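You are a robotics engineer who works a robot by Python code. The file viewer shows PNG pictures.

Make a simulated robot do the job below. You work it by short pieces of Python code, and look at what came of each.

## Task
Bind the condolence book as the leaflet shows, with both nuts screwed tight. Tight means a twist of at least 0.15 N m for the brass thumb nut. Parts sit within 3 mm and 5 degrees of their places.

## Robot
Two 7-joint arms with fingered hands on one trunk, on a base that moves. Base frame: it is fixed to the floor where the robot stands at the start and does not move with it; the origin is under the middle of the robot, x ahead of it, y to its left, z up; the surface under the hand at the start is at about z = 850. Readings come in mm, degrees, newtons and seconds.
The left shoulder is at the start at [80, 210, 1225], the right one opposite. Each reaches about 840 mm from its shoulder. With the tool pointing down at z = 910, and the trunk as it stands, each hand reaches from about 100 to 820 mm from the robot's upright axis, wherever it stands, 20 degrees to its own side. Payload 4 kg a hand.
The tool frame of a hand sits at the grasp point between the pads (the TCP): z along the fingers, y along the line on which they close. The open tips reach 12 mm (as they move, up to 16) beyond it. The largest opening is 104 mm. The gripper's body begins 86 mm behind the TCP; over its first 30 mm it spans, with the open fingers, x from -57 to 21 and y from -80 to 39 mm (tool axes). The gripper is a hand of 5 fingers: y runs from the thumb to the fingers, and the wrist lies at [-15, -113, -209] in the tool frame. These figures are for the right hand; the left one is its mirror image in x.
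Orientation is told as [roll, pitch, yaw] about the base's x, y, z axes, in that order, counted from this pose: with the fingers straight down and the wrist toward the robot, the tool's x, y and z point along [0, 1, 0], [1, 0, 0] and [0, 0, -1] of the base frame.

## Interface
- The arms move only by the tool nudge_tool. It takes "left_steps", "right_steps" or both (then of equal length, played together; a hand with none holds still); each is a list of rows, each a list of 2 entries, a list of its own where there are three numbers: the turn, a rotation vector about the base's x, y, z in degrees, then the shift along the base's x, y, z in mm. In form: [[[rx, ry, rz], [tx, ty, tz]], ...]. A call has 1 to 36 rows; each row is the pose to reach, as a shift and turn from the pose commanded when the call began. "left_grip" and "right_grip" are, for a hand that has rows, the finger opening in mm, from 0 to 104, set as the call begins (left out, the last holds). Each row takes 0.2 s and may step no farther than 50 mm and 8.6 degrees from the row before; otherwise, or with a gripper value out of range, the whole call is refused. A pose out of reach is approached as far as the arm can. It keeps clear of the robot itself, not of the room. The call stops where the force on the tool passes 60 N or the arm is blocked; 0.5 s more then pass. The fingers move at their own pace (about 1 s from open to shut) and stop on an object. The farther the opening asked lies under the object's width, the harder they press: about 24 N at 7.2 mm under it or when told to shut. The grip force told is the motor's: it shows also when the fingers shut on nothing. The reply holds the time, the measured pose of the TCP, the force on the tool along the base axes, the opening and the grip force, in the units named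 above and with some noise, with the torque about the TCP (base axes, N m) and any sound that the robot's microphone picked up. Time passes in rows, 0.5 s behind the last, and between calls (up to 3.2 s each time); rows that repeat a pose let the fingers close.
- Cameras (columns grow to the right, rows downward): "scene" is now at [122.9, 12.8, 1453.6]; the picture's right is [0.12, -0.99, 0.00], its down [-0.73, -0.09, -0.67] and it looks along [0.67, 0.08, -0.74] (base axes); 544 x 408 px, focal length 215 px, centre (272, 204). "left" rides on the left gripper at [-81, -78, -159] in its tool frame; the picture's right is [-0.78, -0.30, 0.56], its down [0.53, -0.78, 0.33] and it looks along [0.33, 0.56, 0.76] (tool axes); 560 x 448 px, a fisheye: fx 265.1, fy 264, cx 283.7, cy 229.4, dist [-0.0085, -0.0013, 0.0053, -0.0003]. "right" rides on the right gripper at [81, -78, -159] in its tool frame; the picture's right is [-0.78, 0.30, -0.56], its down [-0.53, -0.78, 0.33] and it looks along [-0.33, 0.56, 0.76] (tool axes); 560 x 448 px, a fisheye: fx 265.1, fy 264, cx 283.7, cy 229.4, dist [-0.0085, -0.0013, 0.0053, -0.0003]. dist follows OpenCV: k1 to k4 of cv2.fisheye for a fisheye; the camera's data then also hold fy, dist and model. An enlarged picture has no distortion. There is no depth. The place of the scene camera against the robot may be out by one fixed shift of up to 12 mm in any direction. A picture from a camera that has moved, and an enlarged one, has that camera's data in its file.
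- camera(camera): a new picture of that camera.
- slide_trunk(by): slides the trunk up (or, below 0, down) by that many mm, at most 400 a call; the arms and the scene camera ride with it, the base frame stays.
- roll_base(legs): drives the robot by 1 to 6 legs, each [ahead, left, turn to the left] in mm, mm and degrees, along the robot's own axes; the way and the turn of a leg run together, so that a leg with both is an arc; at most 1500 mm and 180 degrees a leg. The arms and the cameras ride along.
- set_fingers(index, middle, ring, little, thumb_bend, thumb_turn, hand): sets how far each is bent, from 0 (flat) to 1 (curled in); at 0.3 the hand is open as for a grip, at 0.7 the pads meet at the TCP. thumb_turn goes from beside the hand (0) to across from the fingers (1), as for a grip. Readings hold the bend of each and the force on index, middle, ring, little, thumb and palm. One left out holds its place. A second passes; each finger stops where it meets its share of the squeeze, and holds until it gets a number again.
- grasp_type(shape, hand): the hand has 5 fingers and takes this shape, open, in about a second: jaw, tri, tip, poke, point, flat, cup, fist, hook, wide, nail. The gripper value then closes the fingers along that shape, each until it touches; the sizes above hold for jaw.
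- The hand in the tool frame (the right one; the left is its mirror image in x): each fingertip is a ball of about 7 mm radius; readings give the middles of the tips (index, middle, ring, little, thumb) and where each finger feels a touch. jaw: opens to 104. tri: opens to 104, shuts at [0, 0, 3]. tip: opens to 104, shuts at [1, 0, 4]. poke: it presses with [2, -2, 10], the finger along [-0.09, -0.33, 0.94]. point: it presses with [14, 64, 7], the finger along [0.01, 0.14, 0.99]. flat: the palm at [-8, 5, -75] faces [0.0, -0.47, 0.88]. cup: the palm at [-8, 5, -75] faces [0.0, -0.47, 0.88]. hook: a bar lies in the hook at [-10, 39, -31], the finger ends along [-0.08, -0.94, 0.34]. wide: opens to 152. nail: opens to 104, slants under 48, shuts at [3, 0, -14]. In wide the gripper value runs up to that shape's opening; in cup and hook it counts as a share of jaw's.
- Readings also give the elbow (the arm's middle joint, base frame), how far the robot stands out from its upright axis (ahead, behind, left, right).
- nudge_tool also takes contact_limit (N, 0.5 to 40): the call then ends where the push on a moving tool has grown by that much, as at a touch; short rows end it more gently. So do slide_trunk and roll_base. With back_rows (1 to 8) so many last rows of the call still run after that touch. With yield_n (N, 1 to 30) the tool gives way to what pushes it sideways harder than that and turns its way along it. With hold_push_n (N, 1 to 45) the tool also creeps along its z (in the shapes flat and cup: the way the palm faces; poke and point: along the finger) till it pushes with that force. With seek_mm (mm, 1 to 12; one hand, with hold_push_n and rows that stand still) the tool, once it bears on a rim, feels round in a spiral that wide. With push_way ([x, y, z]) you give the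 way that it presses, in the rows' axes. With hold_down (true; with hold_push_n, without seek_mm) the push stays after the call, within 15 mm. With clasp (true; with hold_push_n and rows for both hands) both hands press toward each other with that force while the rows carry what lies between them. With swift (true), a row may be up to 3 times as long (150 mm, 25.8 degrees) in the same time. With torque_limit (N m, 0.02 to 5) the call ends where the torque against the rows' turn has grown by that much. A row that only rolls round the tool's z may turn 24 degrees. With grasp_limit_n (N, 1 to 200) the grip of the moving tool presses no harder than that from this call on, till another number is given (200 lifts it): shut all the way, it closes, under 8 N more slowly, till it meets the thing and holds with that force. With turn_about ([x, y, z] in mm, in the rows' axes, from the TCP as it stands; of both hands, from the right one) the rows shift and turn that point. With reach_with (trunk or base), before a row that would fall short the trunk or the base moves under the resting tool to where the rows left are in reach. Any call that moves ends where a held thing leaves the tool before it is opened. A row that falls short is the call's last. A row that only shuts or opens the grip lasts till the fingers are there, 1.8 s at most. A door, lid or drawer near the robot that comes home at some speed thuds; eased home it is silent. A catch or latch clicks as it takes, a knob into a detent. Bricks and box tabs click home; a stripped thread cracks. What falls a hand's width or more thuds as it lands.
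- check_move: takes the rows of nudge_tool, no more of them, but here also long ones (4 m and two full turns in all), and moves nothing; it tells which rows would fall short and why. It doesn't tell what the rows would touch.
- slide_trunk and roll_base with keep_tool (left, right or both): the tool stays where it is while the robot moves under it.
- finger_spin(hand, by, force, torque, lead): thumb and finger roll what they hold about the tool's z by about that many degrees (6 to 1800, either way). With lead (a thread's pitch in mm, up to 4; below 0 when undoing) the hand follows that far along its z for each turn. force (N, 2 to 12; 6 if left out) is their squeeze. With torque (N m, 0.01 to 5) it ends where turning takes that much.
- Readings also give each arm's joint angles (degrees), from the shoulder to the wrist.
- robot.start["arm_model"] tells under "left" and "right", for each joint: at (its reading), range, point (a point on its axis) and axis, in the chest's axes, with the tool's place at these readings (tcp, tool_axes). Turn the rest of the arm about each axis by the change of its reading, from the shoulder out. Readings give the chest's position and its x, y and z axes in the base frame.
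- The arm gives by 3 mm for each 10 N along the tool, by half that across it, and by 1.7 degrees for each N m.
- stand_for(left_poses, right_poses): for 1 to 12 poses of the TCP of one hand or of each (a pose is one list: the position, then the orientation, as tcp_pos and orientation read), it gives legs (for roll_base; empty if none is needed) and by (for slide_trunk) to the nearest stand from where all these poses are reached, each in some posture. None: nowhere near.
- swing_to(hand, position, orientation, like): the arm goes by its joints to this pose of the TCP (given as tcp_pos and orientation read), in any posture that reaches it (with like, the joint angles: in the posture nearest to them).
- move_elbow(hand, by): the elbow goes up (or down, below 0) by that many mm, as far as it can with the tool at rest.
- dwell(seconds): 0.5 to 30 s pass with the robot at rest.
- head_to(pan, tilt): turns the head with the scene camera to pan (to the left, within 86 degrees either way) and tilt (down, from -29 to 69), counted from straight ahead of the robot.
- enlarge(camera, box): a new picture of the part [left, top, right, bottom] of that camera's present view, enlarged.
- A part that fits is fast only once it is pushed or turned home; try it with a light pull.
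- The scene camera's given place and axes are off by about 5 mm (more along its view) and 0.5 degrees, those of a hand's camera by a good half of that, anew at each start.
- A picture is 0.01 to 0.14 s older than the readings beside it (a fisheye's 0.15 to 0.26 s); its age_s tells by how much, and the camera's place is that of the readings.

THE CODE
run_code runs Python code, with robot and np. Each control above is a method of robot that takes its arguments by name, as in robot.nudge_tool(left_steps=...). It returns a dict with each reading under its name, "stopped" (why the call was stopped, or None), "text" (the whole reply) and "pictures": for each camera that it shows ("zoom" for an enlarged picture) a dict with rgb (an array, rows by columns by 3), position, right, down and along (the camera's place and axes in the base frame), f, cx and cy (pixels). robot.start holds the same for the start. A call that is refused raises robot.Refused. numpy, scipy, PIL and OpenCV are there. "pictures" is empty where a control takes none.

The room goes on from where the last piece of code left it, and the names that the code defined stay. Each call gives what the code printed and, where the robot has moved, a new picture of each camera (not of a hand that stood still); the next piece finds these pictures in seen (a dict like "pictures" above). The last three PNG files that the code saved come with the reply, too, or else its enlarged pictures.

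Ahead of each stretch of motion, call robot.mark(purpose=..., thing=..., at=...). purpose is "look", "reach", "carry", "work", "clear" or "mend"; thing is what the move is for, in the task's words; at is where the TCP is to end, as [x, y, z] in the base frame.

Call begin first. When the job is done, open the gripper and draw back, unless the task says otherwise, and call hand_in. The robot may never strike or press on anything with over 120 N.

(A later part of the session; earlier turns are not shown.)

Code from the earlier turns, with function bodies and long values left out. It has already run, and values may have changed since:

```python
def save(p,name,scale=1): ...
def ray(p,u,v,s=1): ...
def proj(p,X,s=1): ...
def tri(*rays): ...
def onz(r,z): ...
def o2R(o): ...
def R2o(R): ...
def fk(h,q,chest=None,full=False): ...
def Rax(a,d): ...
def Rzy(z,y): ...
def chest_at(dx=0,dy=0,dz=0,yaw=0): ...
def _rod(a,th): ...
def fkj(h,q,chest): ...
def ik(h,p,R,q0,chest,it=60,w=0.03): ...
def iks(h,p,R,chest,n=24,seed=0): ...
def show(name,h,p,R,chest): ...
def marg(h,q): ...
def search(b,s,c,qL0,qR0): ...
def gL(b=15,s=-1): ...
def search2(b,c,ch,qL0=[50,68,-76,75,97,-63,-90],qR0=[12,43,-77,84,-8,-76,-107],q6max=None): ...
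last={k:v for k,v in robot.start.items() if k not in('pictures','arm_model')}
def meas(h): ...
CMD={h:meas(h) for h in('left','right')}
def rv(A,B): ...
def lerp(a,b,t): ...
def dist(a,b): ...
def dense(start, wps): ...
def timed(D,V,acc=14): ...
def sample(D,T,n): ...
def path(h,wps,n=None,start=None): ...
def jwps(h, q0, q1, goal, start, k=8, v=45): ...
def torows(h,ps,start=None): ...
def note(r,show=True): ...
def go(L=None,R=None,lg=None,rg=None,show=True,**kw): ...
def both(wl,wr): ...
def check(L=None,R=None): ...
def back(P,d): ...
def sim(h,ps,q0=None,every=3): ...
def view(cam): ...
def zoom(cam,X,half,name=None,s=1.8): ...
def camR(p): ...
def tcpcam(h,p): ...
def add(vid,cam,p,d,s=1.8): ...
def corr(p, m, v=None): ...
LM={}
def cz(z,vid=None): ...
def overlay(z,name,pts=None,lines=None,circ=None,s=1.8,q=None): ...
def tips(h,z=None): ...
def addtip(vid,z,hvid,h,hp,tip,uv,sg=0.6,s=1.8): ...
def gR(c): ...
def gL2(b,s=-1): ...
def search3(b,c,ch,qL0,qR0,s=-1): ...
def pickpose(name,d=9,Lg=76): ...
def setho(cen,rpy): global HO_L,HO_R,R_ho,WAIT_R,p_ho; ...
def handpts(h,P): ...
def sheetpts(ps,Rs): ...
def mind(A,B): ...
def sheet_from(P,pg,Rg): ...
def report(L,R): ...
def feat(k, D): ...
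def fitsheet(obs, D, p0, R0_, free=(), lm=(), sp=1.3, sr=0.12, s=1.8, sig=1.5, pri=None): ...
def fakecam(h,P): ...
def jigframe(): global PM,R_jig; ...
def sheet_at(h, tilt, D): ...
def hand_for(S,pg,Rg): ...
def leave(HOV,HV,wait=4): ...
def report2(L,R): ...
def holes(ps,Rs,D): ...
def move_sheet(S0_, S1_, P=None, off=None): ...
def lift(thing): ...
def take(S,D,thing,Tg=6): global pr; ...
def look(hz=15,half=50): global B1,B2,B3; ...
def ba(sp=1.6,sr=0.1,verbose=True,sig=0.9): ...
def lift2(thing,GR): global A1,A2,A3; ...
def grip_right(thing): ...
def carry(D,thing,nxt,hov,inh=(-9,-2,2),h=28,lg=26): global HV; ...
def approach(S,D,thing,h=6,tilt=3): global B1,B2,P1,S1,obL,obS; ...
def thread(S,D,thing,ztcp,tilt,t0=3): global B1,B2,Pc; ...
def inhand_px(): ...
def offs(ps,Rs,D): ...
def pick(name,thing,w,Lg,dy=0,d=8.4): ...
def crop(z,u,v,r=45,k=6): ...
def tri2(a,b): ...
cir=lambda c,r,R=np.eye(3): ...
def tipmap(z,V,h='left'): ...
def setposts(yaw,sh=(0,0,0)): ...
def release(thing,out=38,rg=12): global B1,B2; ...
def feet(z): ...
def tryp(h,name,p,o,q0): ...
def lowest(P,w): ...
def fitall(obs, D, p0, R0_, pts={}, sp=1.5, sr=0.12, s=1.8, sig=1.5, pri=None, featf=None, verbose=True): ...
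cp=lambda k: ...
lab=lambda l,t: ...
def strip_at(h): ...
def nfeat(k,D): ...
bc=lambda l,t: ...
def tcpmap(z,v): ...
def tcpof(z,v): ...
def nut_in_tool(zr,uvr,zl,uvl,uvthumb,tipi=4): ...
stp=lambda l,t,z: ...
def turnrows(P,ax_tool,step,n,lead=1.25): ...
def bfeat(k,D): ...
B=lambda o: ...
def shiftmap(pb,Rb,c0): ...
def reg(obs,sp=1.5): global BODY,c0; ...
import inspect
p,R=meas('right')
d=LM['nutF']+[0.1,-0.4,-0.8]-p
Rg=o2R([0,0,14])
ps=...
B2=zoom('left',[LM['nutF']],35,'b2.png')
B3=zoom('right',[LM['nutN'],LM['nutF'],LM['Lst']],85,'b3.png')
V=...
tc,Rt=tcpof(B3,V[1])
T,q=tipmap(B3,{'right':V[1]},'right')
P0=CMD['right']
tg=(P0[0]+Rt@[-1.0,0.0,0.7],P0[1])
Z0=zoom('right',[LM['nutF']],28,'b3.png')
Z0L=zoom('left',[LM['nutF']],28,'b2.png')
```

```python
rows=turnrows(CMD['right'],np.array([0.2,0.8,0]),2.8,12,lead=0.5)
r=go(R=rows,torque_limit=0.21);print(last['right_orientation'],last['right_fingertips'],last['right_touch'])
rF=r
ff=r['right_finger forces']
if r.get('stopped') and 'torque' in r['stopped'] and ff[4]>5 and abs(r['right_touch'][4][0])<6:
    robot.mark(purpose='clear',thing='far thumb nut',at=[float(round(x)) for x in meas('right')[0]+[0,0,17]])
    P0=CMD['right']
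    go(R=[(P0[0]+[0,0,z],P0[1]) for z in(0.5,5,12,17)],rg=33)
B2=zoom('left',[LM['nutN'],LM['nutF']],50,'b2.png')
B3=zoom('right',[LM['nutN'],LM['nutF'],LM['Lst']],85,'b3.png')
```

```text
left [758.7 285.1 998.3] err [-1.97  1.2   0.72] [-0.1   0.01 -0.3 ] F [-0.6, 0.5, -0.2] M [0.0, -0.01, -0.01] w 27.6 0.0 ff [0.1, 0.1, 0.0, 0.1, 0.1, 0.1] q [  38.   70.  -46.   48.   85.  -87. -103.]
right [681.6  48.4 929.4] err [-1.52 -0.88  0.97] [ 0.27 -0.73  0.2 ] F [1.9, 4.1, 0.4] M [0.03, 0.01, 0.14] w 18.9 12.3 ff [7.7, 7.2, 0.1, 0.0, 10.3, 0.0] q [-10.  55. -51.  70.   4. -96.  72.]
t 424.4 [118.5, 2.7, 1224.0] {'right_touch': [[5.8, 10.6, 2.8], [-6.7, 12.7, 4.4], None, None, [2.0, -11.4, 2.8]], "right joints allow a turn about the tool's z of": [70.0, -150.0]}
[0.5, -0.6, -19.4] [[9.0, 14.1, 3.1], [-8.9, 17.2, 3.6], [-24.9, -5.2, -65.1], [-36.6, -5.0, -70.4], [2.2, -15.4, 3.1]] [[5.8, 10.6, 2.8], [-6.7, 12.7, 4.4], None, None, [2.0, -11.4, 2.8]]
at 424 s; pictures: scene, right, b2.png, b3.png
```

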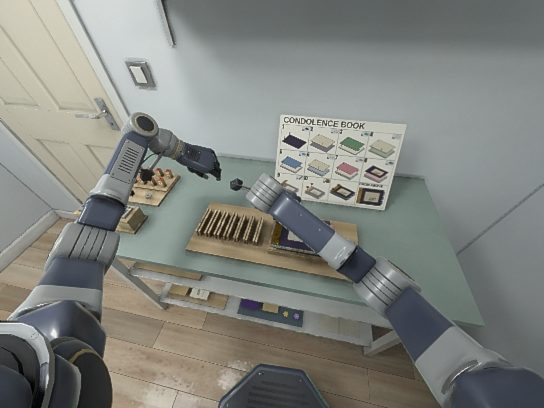

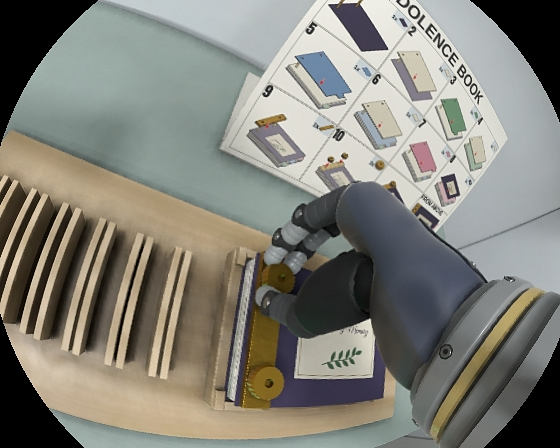

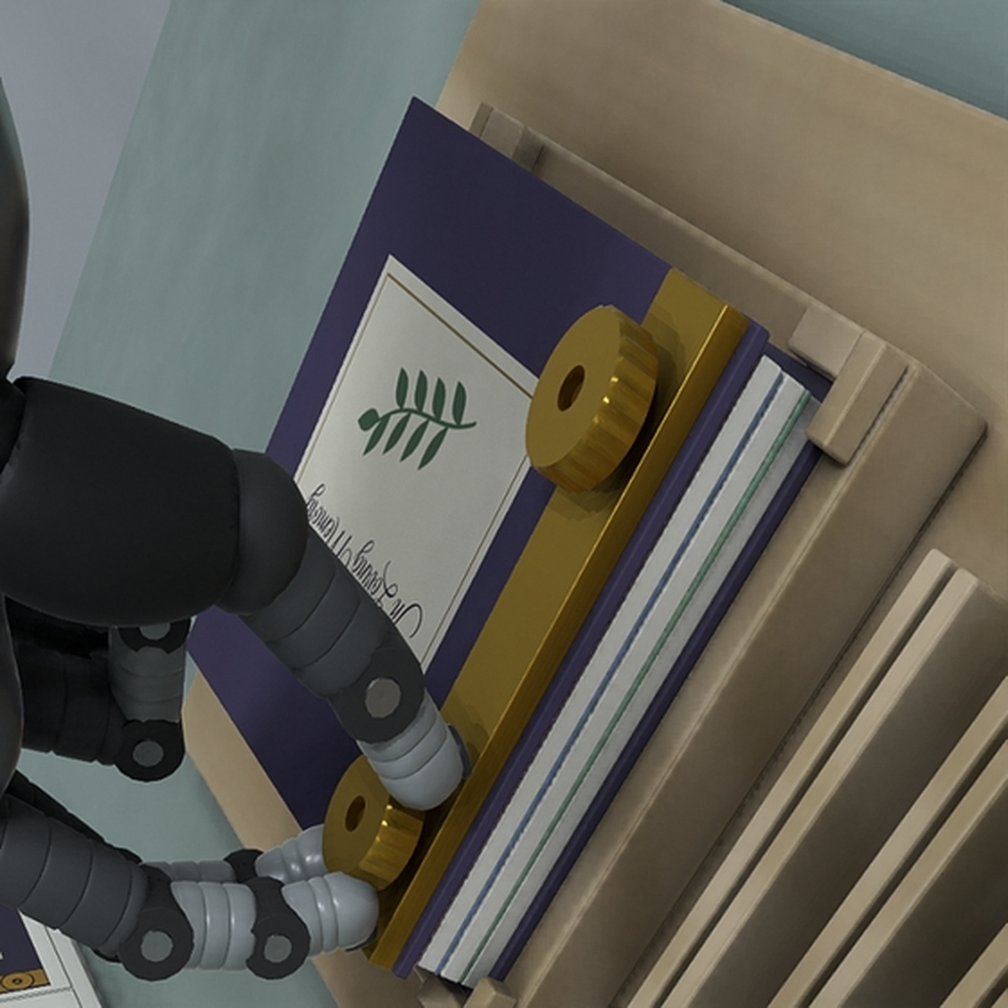

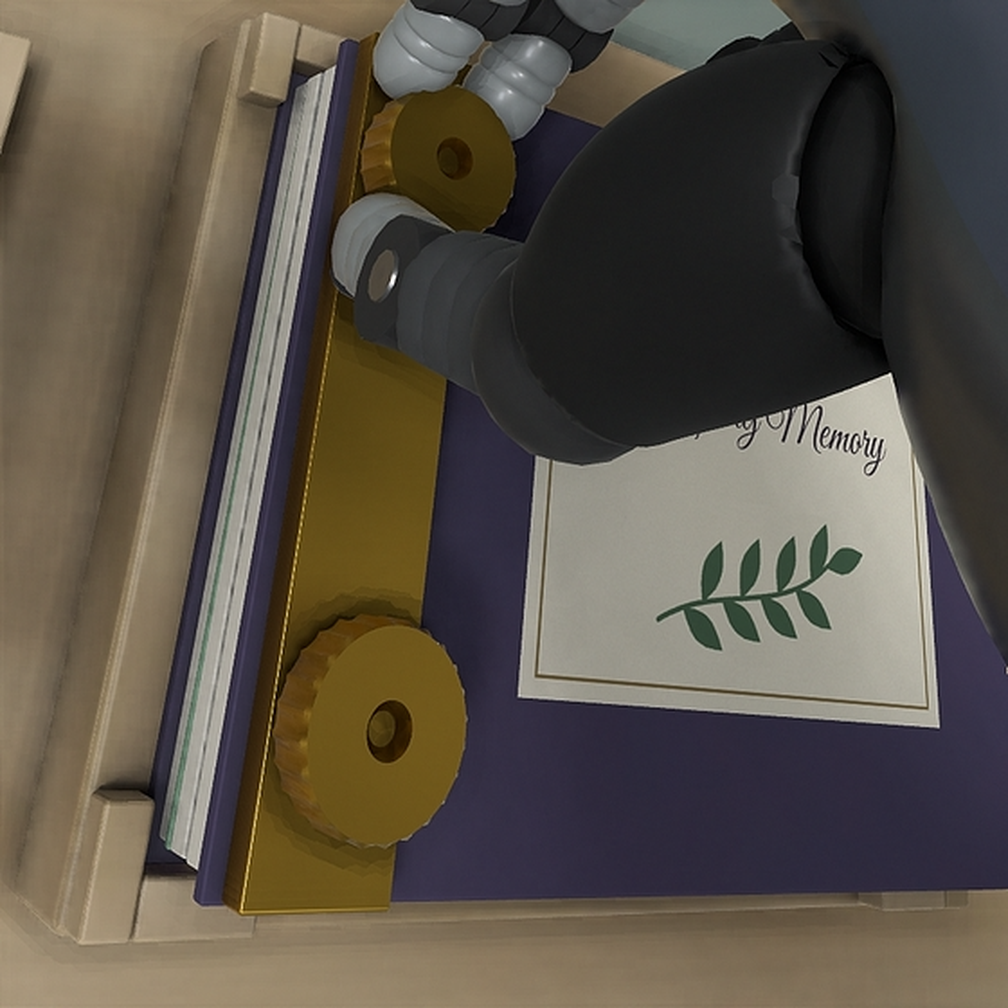

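```python
Z1=zoom('right',[LM['nutF']],28,'b3.png')
Z1L=zoom('left',[LM['nutF']],28,'b2.png')
import cv2
from scipy.ndimage import map_coordinates
def unwrap(z,uv,r=12.,zs=np.linspace(1.5,-10,70),ph=np.arange(0,360,.25)):
    q=cz(z);c=onz(q,np.array(uv),930.45,1.8) if 's' in inspect.signature(onz).parameters else None
    c=np.array(c).reshape(-1)[:3]
    P=np.array([[c+[r*np.cos(a),r*np.sin(a),h] for a in np.radians(ph)] for h in zs]).reshape(-1,3)
    u=proj(q,P,1.0);im=np.stack([map_coordinates(z['rgb'][...,k].astype(float),[u[:,1],u[:,0]],order=1) for k in range(3)],-1).reshape(len(zs),len(ph),3)
    return im
```

```text
at 424 s; pictures: b3.png, b2.png
```

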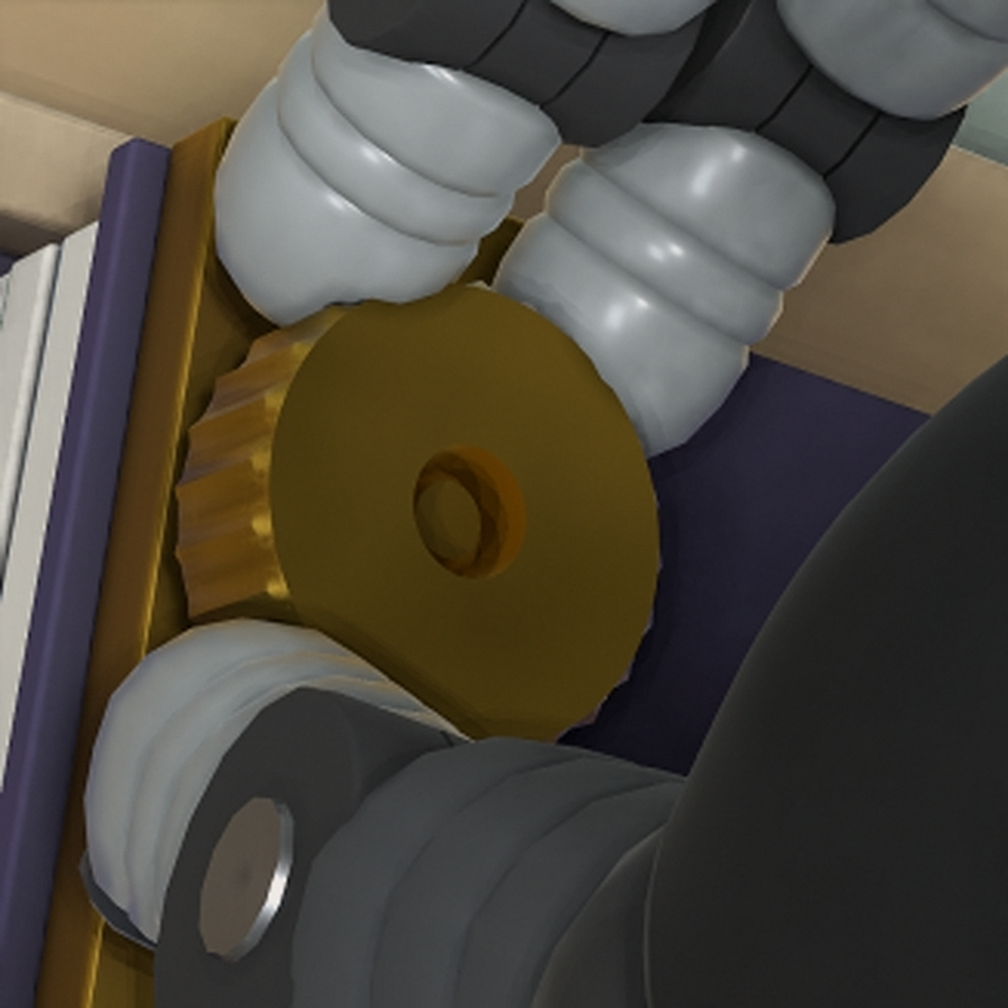

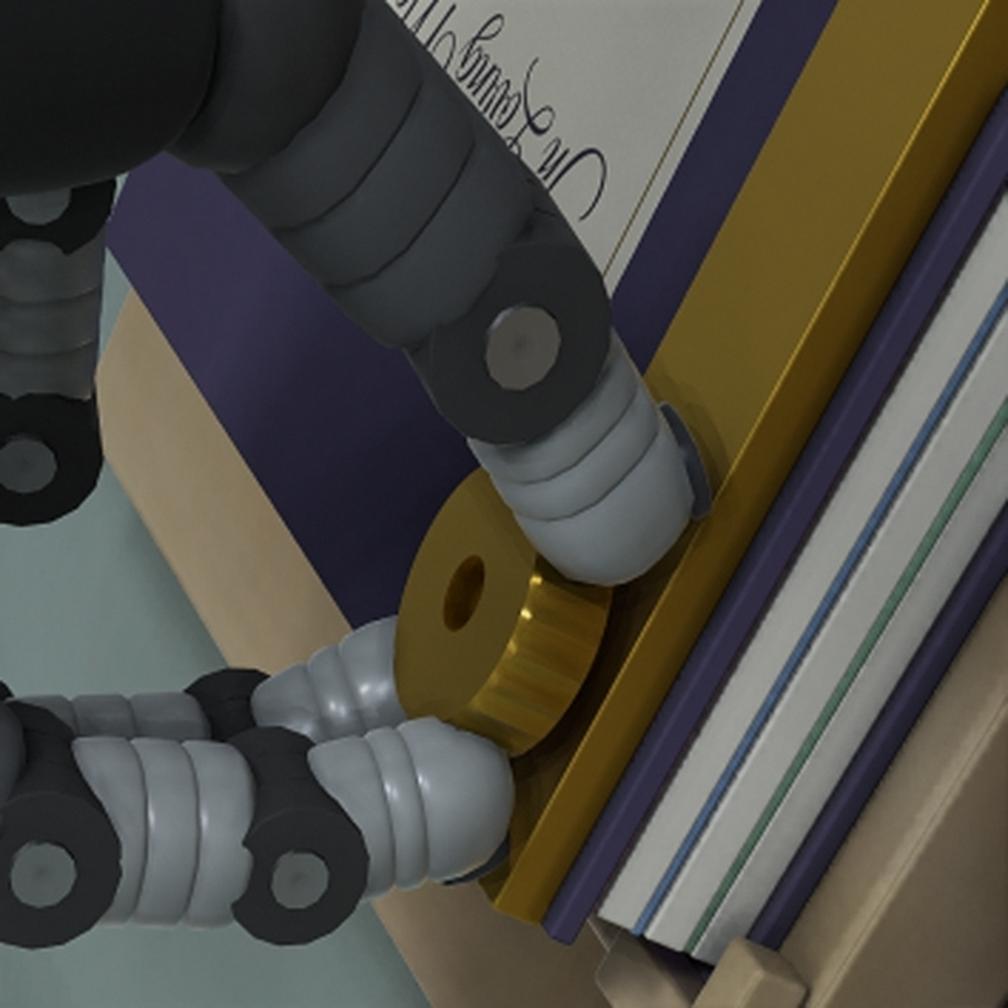

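```python
def unwrap(z,uv,r=12.,zs=np.linspace(1.5,-10,100),ph=np.arange(60,260,.2)):
    q=cz(z);c=onz(ray(q,*uv,1.8) if len(inspect.signature(ray).parameters)>3 else ray(q,uv,1.8),930.45)
    P=(c+np.stack(np.broadcast_arrays(r*np.cos(np.radians(ph))[None],r*np.sin(np.radians(ph))[None],zs[:,None]),-1)).reshape(-1,3)
    u=proj(q,P,1.0);im=np.stack([map_coordinates(z['rgb'][...,k].astype(float),[u[:,1],u[:,0]],order=1) for k in range(3)],-1).reshape(len(zs),len(ph),3)
    return im
ims=[unwrap(Z0,(448,526)),unwrap(Z1,(470,512)),unwrap(Z0L,(468,577)),unwrap(Z1L,(464,593))]
im=np.clip(np.vstack(ims)*1.6,0,255).astype(np.uint8).copy()
for a in range(60,260,15): cv2.line(im,(int((a-60)/.2),0),(int((a-60)/.2),8),(255,255,255),1);cv2.putText(im,str(a),(int((a-60)/.2)+2,12),0,.35,(255,255,255))
save(im,'unw.png',1.4)
```

```text
at 424 s; pictures: unw.png
```

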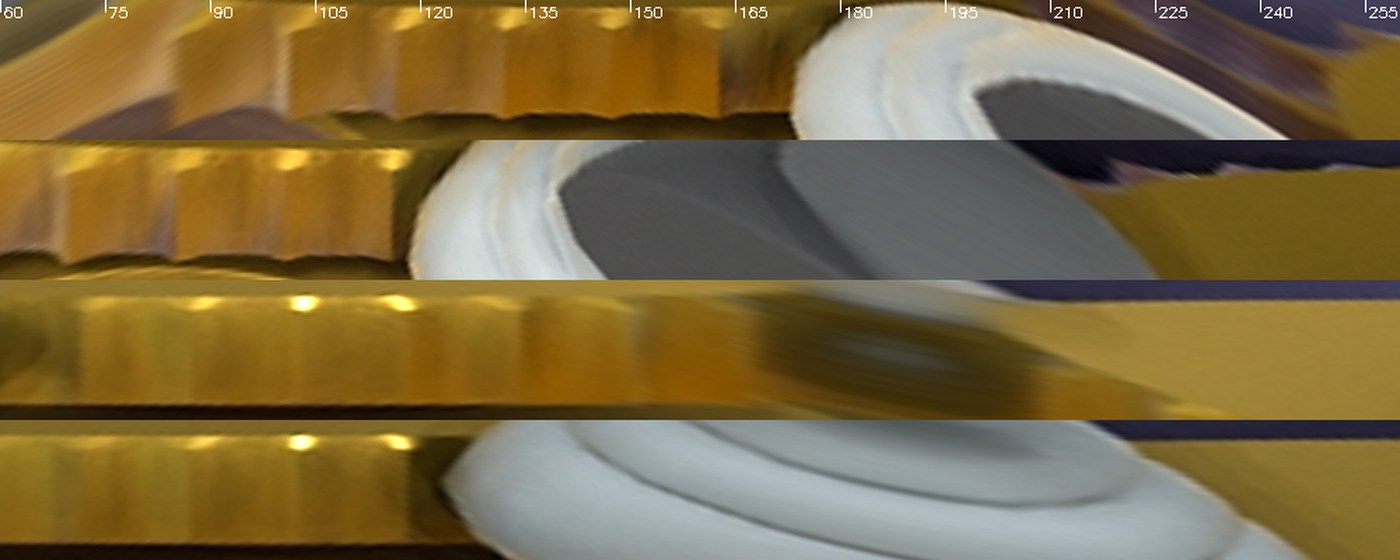

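```python
P0=CMD['right'];tg=(P0[0]+[0.2,0.4,0],P0[1])
go(R=[tg]*2,rg=12.1);print(last['right_fingertips'],last['right_touch'],last.get('right_mean force'))
```

```text
left [758.5 284.9 998.4] err [-2.17  1.    0.82] [-0.1   0.01 -0.3 ] F [-0.1, 0.5, 0.2] M [-0.01, 0.03, 0.04] w 27.6 0.1 ff [0.1, 0.0, 0.0, 0.0, 0.1, 0.0] q [  38.   70.  -46.   48.   85.  -87. -103.]
right [681.8  49.8 929.3] err [-1.52  0.12  0.87] [ 0.27 -0.73  0.2 ] F [1.7, 4.8, -0.6] M [-0.01, 0.01, 0.12] w 16.7 18.6 ff [12.2, 12.6, 0.0, 0.0, 17.8, 0.0] q [-10.  55. -51.  70.   4. -96.  72.]
t 425.3 [118.2, 2.7, 1224.0] {'right_touch': [[6.2, 10.6, 2.6], [-7.0, 12.7, 3.6], None, None, [0.4, -10.5, 1.8]], "right joints allow a turn about the tool's z of": [60.0, -150.0]}
[[9.0, 14.1, 3.1], [-8.9, 17.2, 3.6], [-24.9, -5.2, -65.1], [-36.6, -5.0, -70.4], [1.4, -14.7, 1.8]] [[6.2, 10.6, 2.6], [-7.0, 12.7, 3.6], None, None, [0.4, -10.5, 1.8]] [-0.48, -0.18, 1.04]
at 425 s; pictures: scene
```

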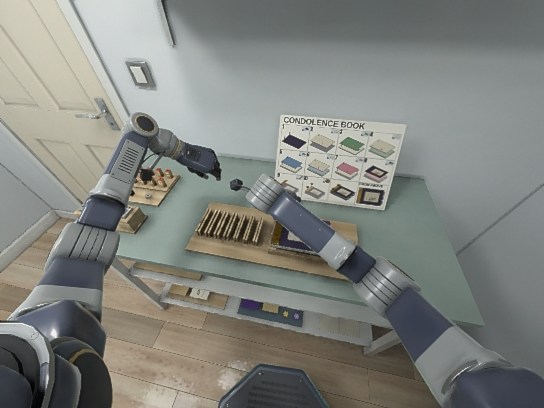

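```python
rows=turnrows(CMD['right'],np.array([-0.3,0.9,0]),2.2,10,lead=0.3)
r=go(R=rows,torque_limit=0.09);print(last['right_orientation'],last['right_fingertips'],last['right_touch'])
rF=r
Z2L=zoom('left',[LM['nutF']],28,'b1.png')
ff=r['right_finger forces']
if r.get('stopped') and 'torque' in r['stopped'] and ff[4]>5 and abs(r['right_touch'][4][0])<6:
    robot.mark(purpose='clear',thing='far thumb nut',at=[float(round(x)) for x in meas('right')[0]+[0,0,18]])
    P0=CMD['right']
    go(R=[(P0[0]+[0,0,z],P0[1]) for z in(0.5,5,13,18)],rg=33)
B2=zoom('left',[LM['nutN'],LM['nutF']],50,'b2.png')
B3=zoom('right',[LM['nutN'],LM['nutF'],LM['Lst']],85,'b3.png')
```

```text
left [758.7 285.3 998.2] err [-1.97  1.4   0.62] [-0.1   0.01 -0.3 ] F [-0.8, 0.2, 0.5] M [0.02, -0.04, 0.01] w 27.6 0.0 ff [0.0, 0.1, 0.1, 0.1, 0.0, 0.1] q [  38.   70.  -46.   48.   85.  -87. -103.]
right [682.4  48.8 929.7] err [-1.2  -1.12  1.29] [-0.09 -0.86  0.  ] F [4.3, 5.9, 0.6] M [0.04, -0.05, 0.13] w 17.8 19.5 ff [7.4, 10.1, 0.0, 0.0, 14.4, 0.1] q [ -20.   59.  -46.   57.    0. -105.   90.]
t 428.1 [118.9, 3.2, 1224.0] {'right_touch': [[5.2, 9.0, 2.8], [-7.3, 13.2, 4.0], None, None, [-0.5, -11.0, 2.2]], "right joints allow a turn about the tool's z of": [40.0, -170.0]}
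[0.5, -0.7, -41.6] [[9.0, 13.1, 3.3], [-8.1, 16.9, 4.2], [-24.9, -5.2, -65.1], [-36.6, -5.0, -70.4], [1.7, -15.3, 2.4]] [[5.2, 9.0, 2.8], [-7.3, 13.2, 4.0], None, None, [-0.5, -11.0, 2.2]]
at 428 s; pictures: scene, right, b1.png, b2.png, b3.png
```

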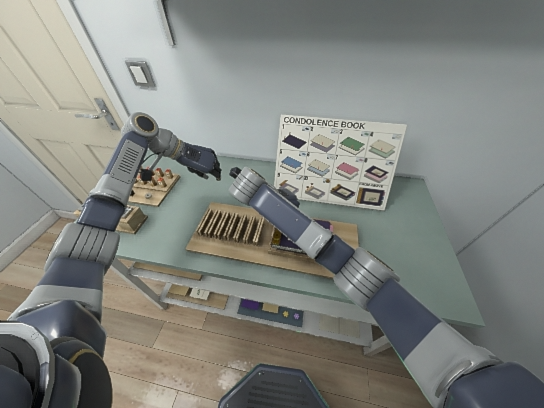

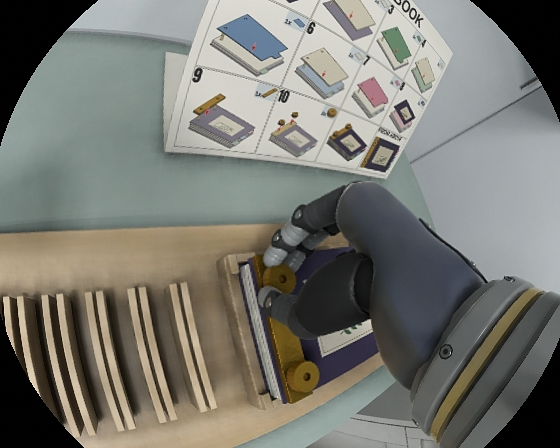

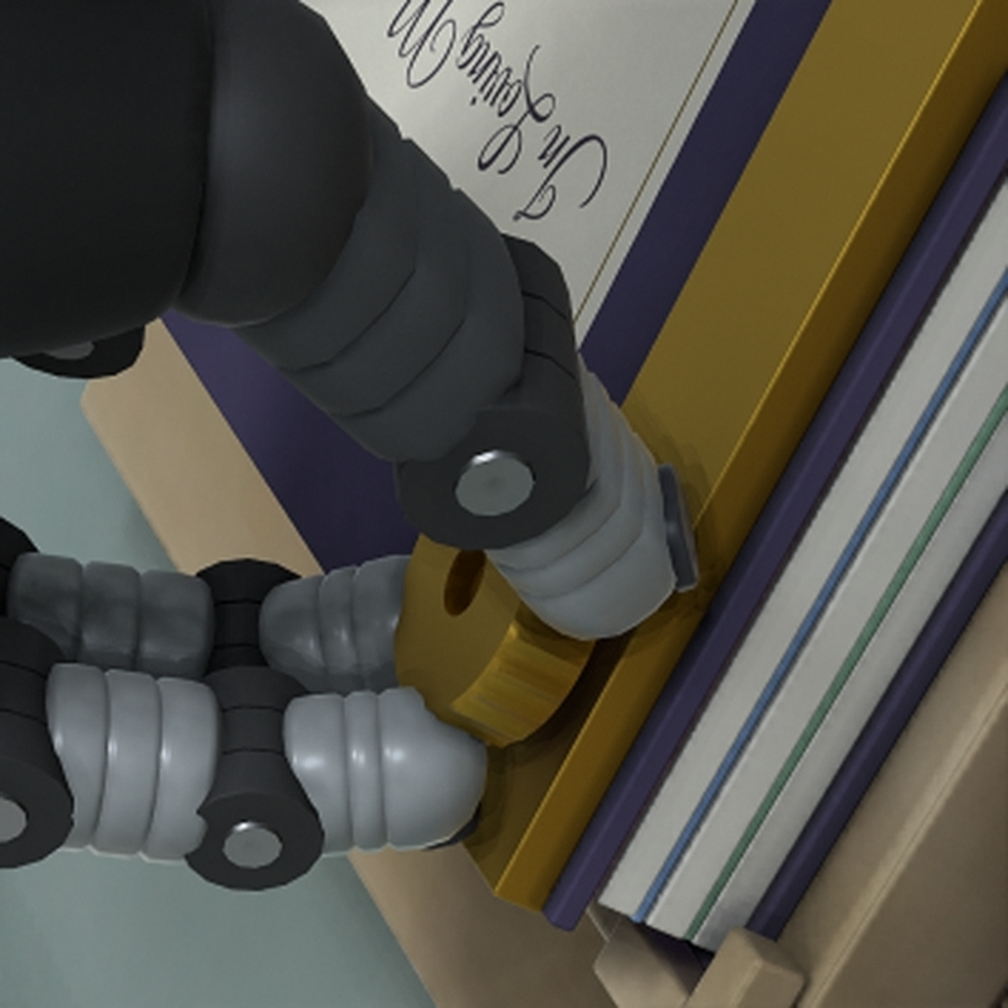

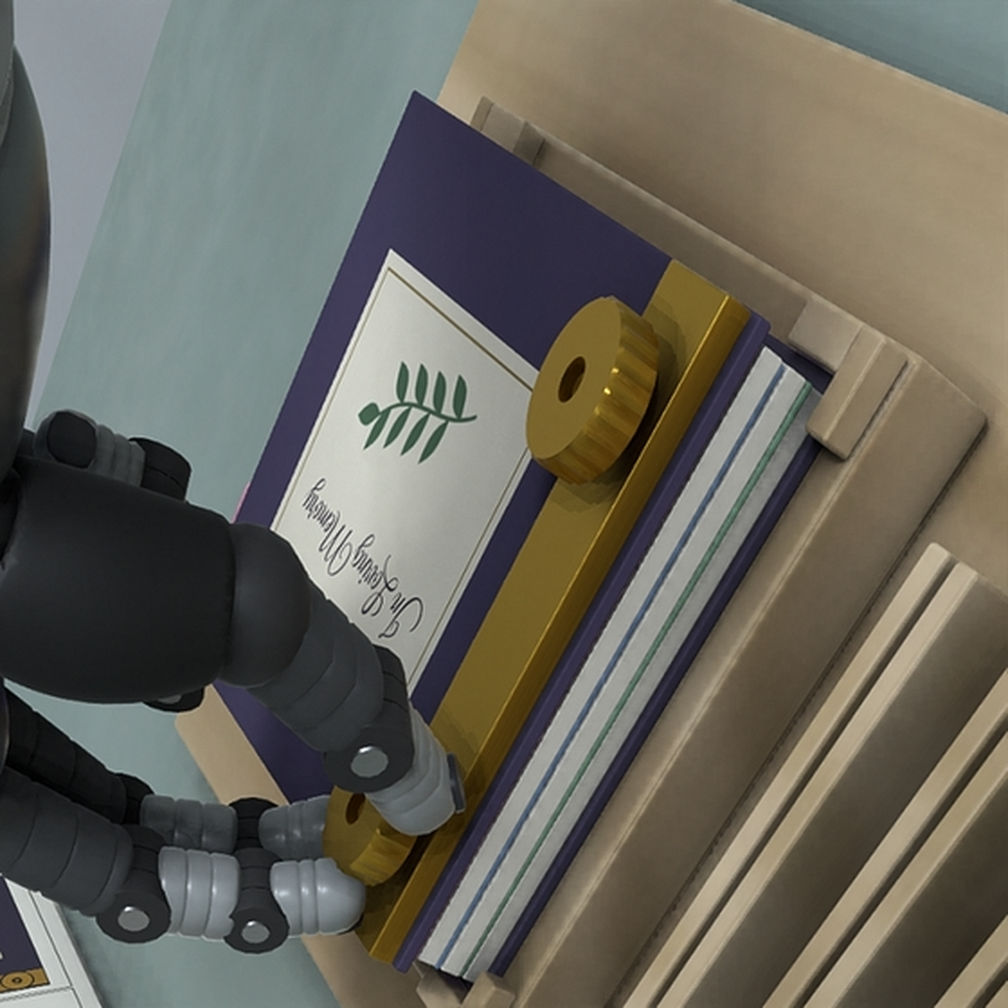

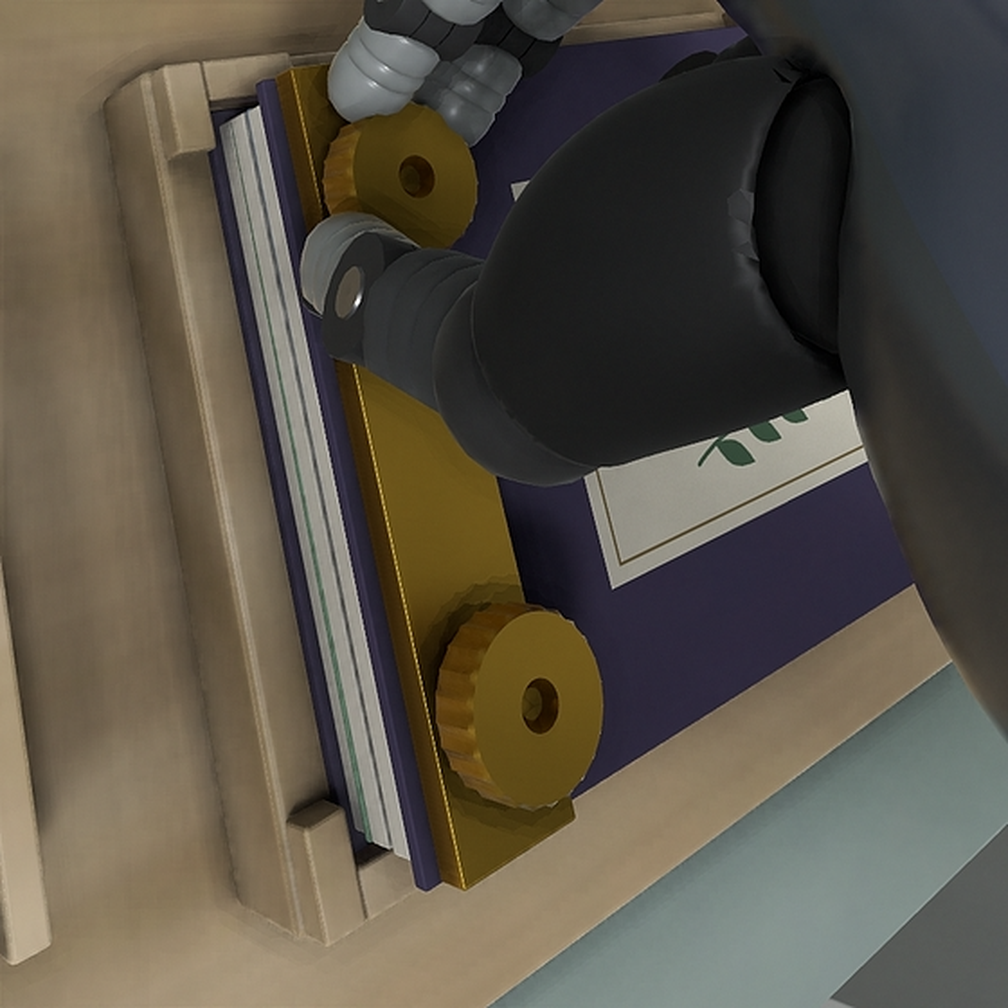

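```python
Z2=zoom('right',[LM['nutF']],28,'b3.png')
print(Z2['rgb'].shape)
```

```text
(560, 560, 3)
at 428 s; pictures: b3.png
```

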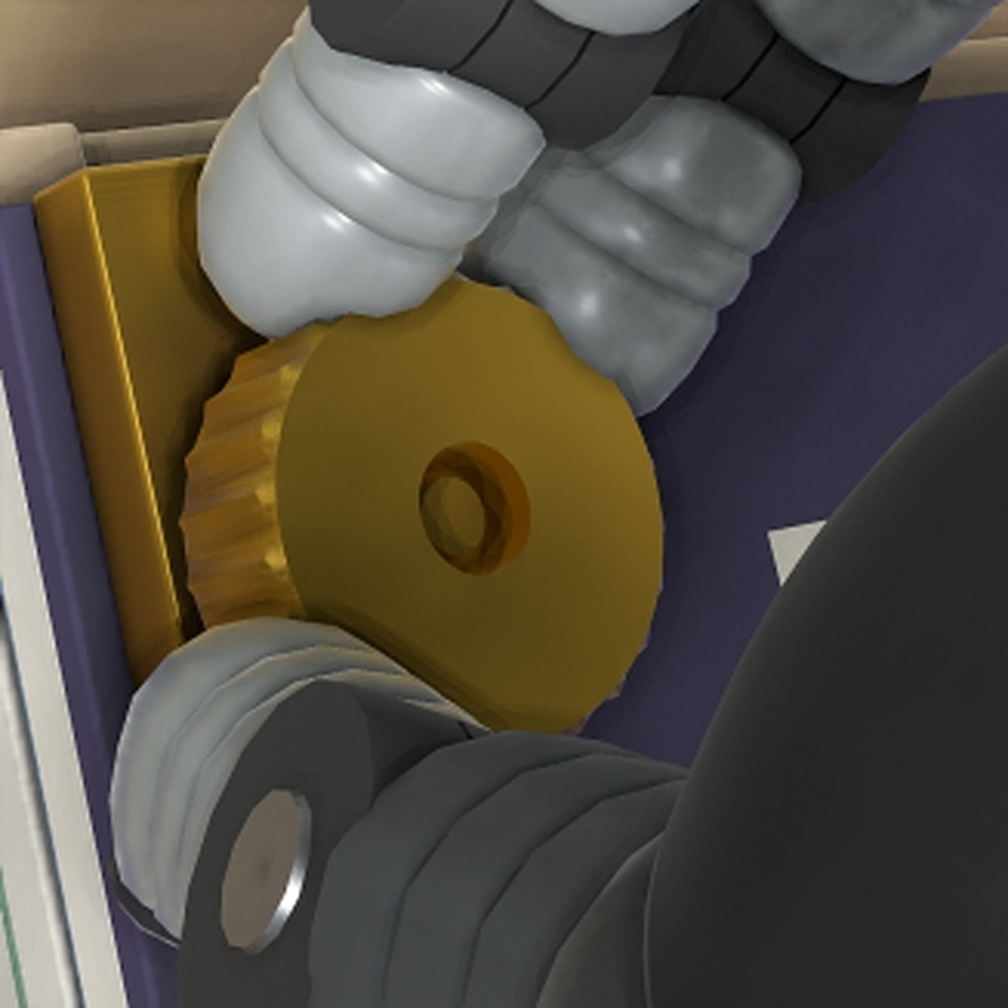

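```python
ph=np.arange(0,200,.2)
ims=[unwrap(Z0,(448,526),ph=ph),unwrap(Z1,(470,512),ph=ph),unwrap(Z2,(474,507),ph=ph),unwrap(Z1L,(464,593),ph=ph),unwrap(Z2L,(465,576),ph=ph)]
im=np.clip(np.vstack(ims)*1.6,0,255).astype(np.uint8).copy()
for a in range(0,200,15): cv2.line(im,(int((a)/.2),0),(int((a)/.2),8),(255,255,255),1);cv2.putText(im,str(a),(int((a)/.2)+2,12),0,.35,(255,255,255))
save(im,'unw.png',1.4)
```

```text
at 428 s; pictures: unw.png
```

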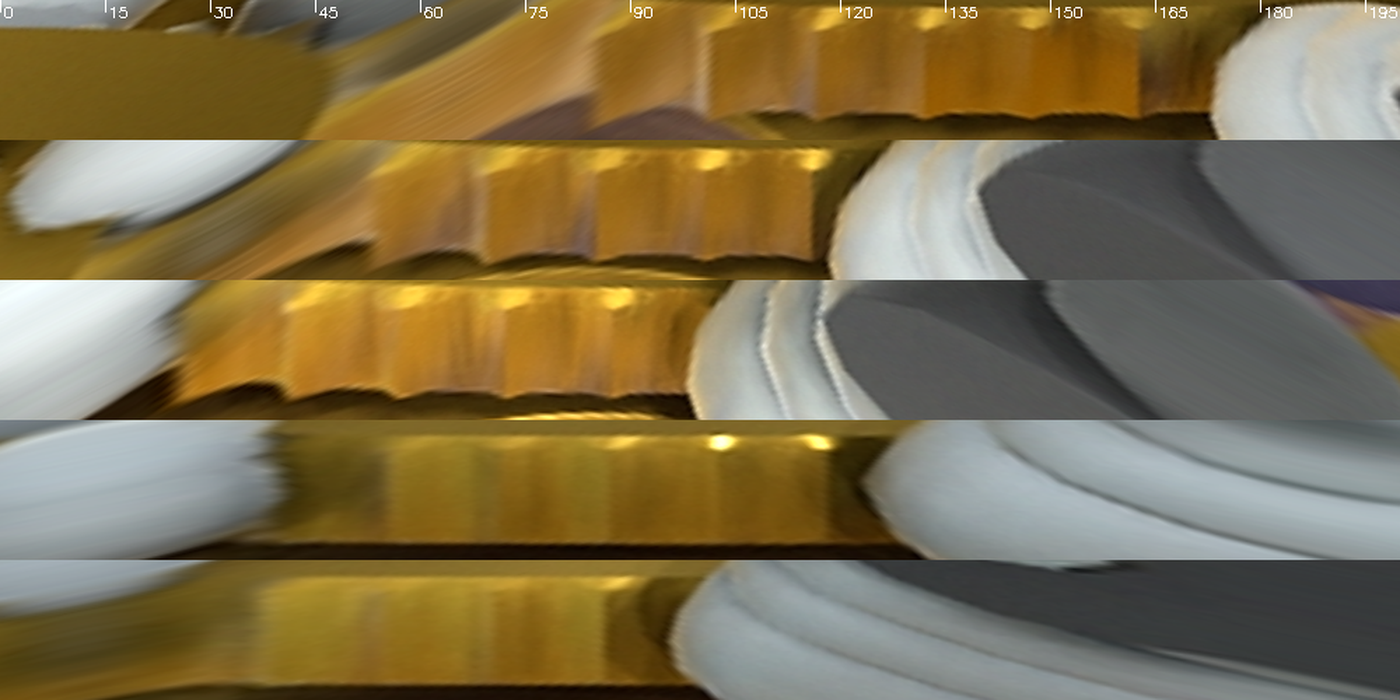

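```python
V=reg([(B2,{'nutN':(572,379),'Lft':(273,530),'Lfb':(389,248),'Cfb':(414,91)}),(B3,{'nutN':(540,705),'PN':(533,704),'nutF':(417,176),'PF':(411,178),'Lsb':(611,589),'Ssb':(464,889)})])
print(LM['nutN'],LM['nutF'],meas('right')[0],CMD['right'][0])
P0=CMD['right'];Rg=o2R([0,0,22])
# command = place in the map + usual offset; the nut 1 mm to the index side
tg=LM['nutN']+Rg@[-1.0,-0.5,0]+[2.6,1.0,-1.5]
print(tg)
ps=[(P0[0]+[0,0,0.5],P0[1])]+path('right',[(P0[0]+[0,0,21],P0[1],9,8),(tg+[0,0,21],Rg,30,8),(tg,Rg,7)],start=(P0[0]+[0,0,0.5],P0[1]))
for p,R in ps:print(np.round(p,1),np.round(rv(R,o2R([0,0,0])),1))
check(R=ps)
```

```text
rms 10.25 [('left', 'b_Lft', [-19.7, 40.3]), ('left', 'b_Lfb', [3.8, -0.7]), ('left', 'b_Cfb', [3.4, -0.9]), ('right', 'b_Lsb', [0.2, -4.2]), ('right', 'b_Ssb', [0.1, 5.2])] sd [1.19 1.56 0.2  0.05 0.05 0.16]
   left [ 0.08  1.18  2.76  0.14 -0.09 -0.06]
   right [-0.08 -1.16  2.02 -0.04  0.02  0.07]
board [-0.53 -2.93 -0.07] [-0.03  0.01 -0.39]
[605.65  51.04 930.44] [680.39  44.58 930.49] [682.4  48.8 929.7] [683.6   49.92 928.41]
[608.16  50.93 928.94]
[683.6  49.9 928.9] [ -0.    0.  -41.6]
[683.6  49.9 936.6] [ -0.    0.  -41.6]
[683.3  49.9 946.8] [ -0.    0.  -41.3]
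[678.6  50.  949.4] [ -0.    0.  -37.4]
[672.3  50.1 949.5] [ -0.   0. -32.]
[665.9  50.2 949.5] [ -0.    0.  -26.7]
[659.5  50.2 949.6] [  0.    0.  -21.3]
[653.1  50.3 949.6] [  0.    0.  -15.9]
[646.8  50.4 949.7] [  0.    0.  -10.5]
[640.4  50.5 949.7] [ 0.   0.  -5.2]
[634.   50.6 949.8] [0.  0.  0.2]
[627.7  50.7 949.8] [0.  0.  5.6]
[621.3  50.8 949.8] [ 0.   0.  10.9]
[614.9  50.8 949.9] [ 0.   0.  16.3]
[609.6  50.9 949.9] [ 0.   0.  20.8]
[608.2  50.9 940.9] [ 0.  0. 22.]
[608.2  50.9 934. ] [ 0.  0. 22.]
[608.2  50.9 928.9] [ 0.  0. 22.]
every row is in reach
right fingertips at the last pose, as now bent (base frame): [[614.0, 61.0, 927.0], [625.0, 47.0, 925.0], [610.0, 23.0, 994.0], [614.0, 12.0, 999.0], [592.0, 43.0, 927.0]]
at 428 s; pictures: scene
```

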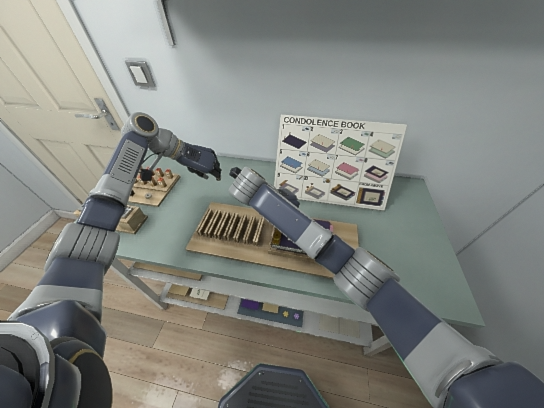

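```python
V=reg([(B2,{'nutN':(572,379),'Lfb':(389,248),'Cfb':(414,91)}),(B3,{'nutN':(540,705),'PN':(533,704),'nutF':(417,176),'PF':(411,178),'Lsb':(611,589),'Ssb':(464,889)})])
tg=LM['nutN']+Rg@[-1.0,-0.5,0]+[2.6,1.0,-1.3];print(tg)
S0=(P0[0]+[0.5,0.5,0.5],P0[1])
ps=[S0]+path('right',[(P0[0]+[0,0,21],P0[1],9,8),(tg+[0,0,21],Rg,42,8),(tg,Rg,7)],start=S0)
robot.mark(purpose='reach',thing='near thumb nut',at=[float(round(x)) for x in LM['nutN']])
go(R=ps,rg=34);print(last['right_fingertips'])
B2=zoom('left',[LM['nutN'],LM['nutF']],50,'b2.png')
B3=zoom('right',[LM['nutN'],LM['nutF']],85,'b3.png')
for z in(B2,B3):
    print(z['cam'],z['rgb'].shape,{k:np.round(proj(cz(z),[LM[k]],1.8)[0]).tolist() for k in ['nutN','nutF','PN','PF','Lsb','Lst','Lft','Lfb','Ssb','Sfb','Cst','Cft','Csb']})
```

```text
rms 1.94 [('right', 'b_Lsb', [0.3, -4.6]), ('right', 'b_Ssb', [0.3, 5.4])] sd [1.19 1.44 0.2  0.05 0.05 0.16]
   left [ 0.17 -0.94  0.45  0.15 -0.01 -0.1 ]
   right [-0.17  0.92  1.98  0.01  0.06  0.1 ]
board [-0.1   2.34 -0.04] [-0.02 -0.    0.13]
[608.05  53.18 929.14]
left [758.3 284.6 998.5] err [-2.37  0.7   0.92] [-0.1   0.01 -0.3 ] F [0.1, 0.0, 0.6] M [0.0, 0.01, 0.02] w 27.6 0.0 ff [0.0, 0.0, 0.1, 0.1, 0.0, 0.1] q [  38.   70.  -46.   48.   85.  -87. -104.]
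right [606.   51.  929.6] err [-2.05 -2.18  0.46] [ 0.45 -0.58 -0.4 ] F [0.1, -0.2, -0.3] M [0.04, -0.01, 0.01] w 34.4 0.0 ff [0.0, 0.0, 0.0, 0.0, 0.0, 0.0] q [  7.  43. -58.  95.  16. -85.  37.]
t 433.0 [117.9, 1.8, 1223.7] {"right joints allow a turn about the tool's z of": [60.0, -160.0]}
[[7.9, 23.2, 3.9], [-9.6, 23.5, 4.1], [-25.3, -6.9, -55.7], [-35.8, -7.8, -61.9], [0.4, -25.8, 3.0]]
left (560, 560, 3) {'nutN': [573.0, 381.0], 'nutF': [357.0, 805.0], 'PN': [582.0, 388.0], 'PF': [367.0, 809.0], 'Lsb': [565.0, 398.0], 'Lst': [383.0, 752.0], 'Lft': [253.0, 575.0], 'Lfb': [394.0, 250.0], 'Ssb': [731.0, 295.0], 'Sfb': [673.0, 263.0], 'Cst': [398.0, 965.0], 'Cft': [190.0, 639.0], 'Csb': [760.0, 321.0]}
right (560, 560, 3) {'nutN': [339.0, 611.0], 'nutF': [619.0, 355.0], 'PN': [330.0, 615.0], 'PF': [610.0, 360.0], 'Lsb': [416.0, 814.0], 'Lst': [646.0, 559.0], 'Lft': [954.0, 1011.0], 'Lfb': [794.0, 1361.0], 'Ssb': [132.0, 660.0], 'Sfb': [231.0, 792.0], 'Cst': [568.0, 282.0], 'Cft': [1057.0, 1011.0], 'Csb': [105.0, 654.0]}
at 433 s; pictures: scene, right, b2.png, b3.png
```

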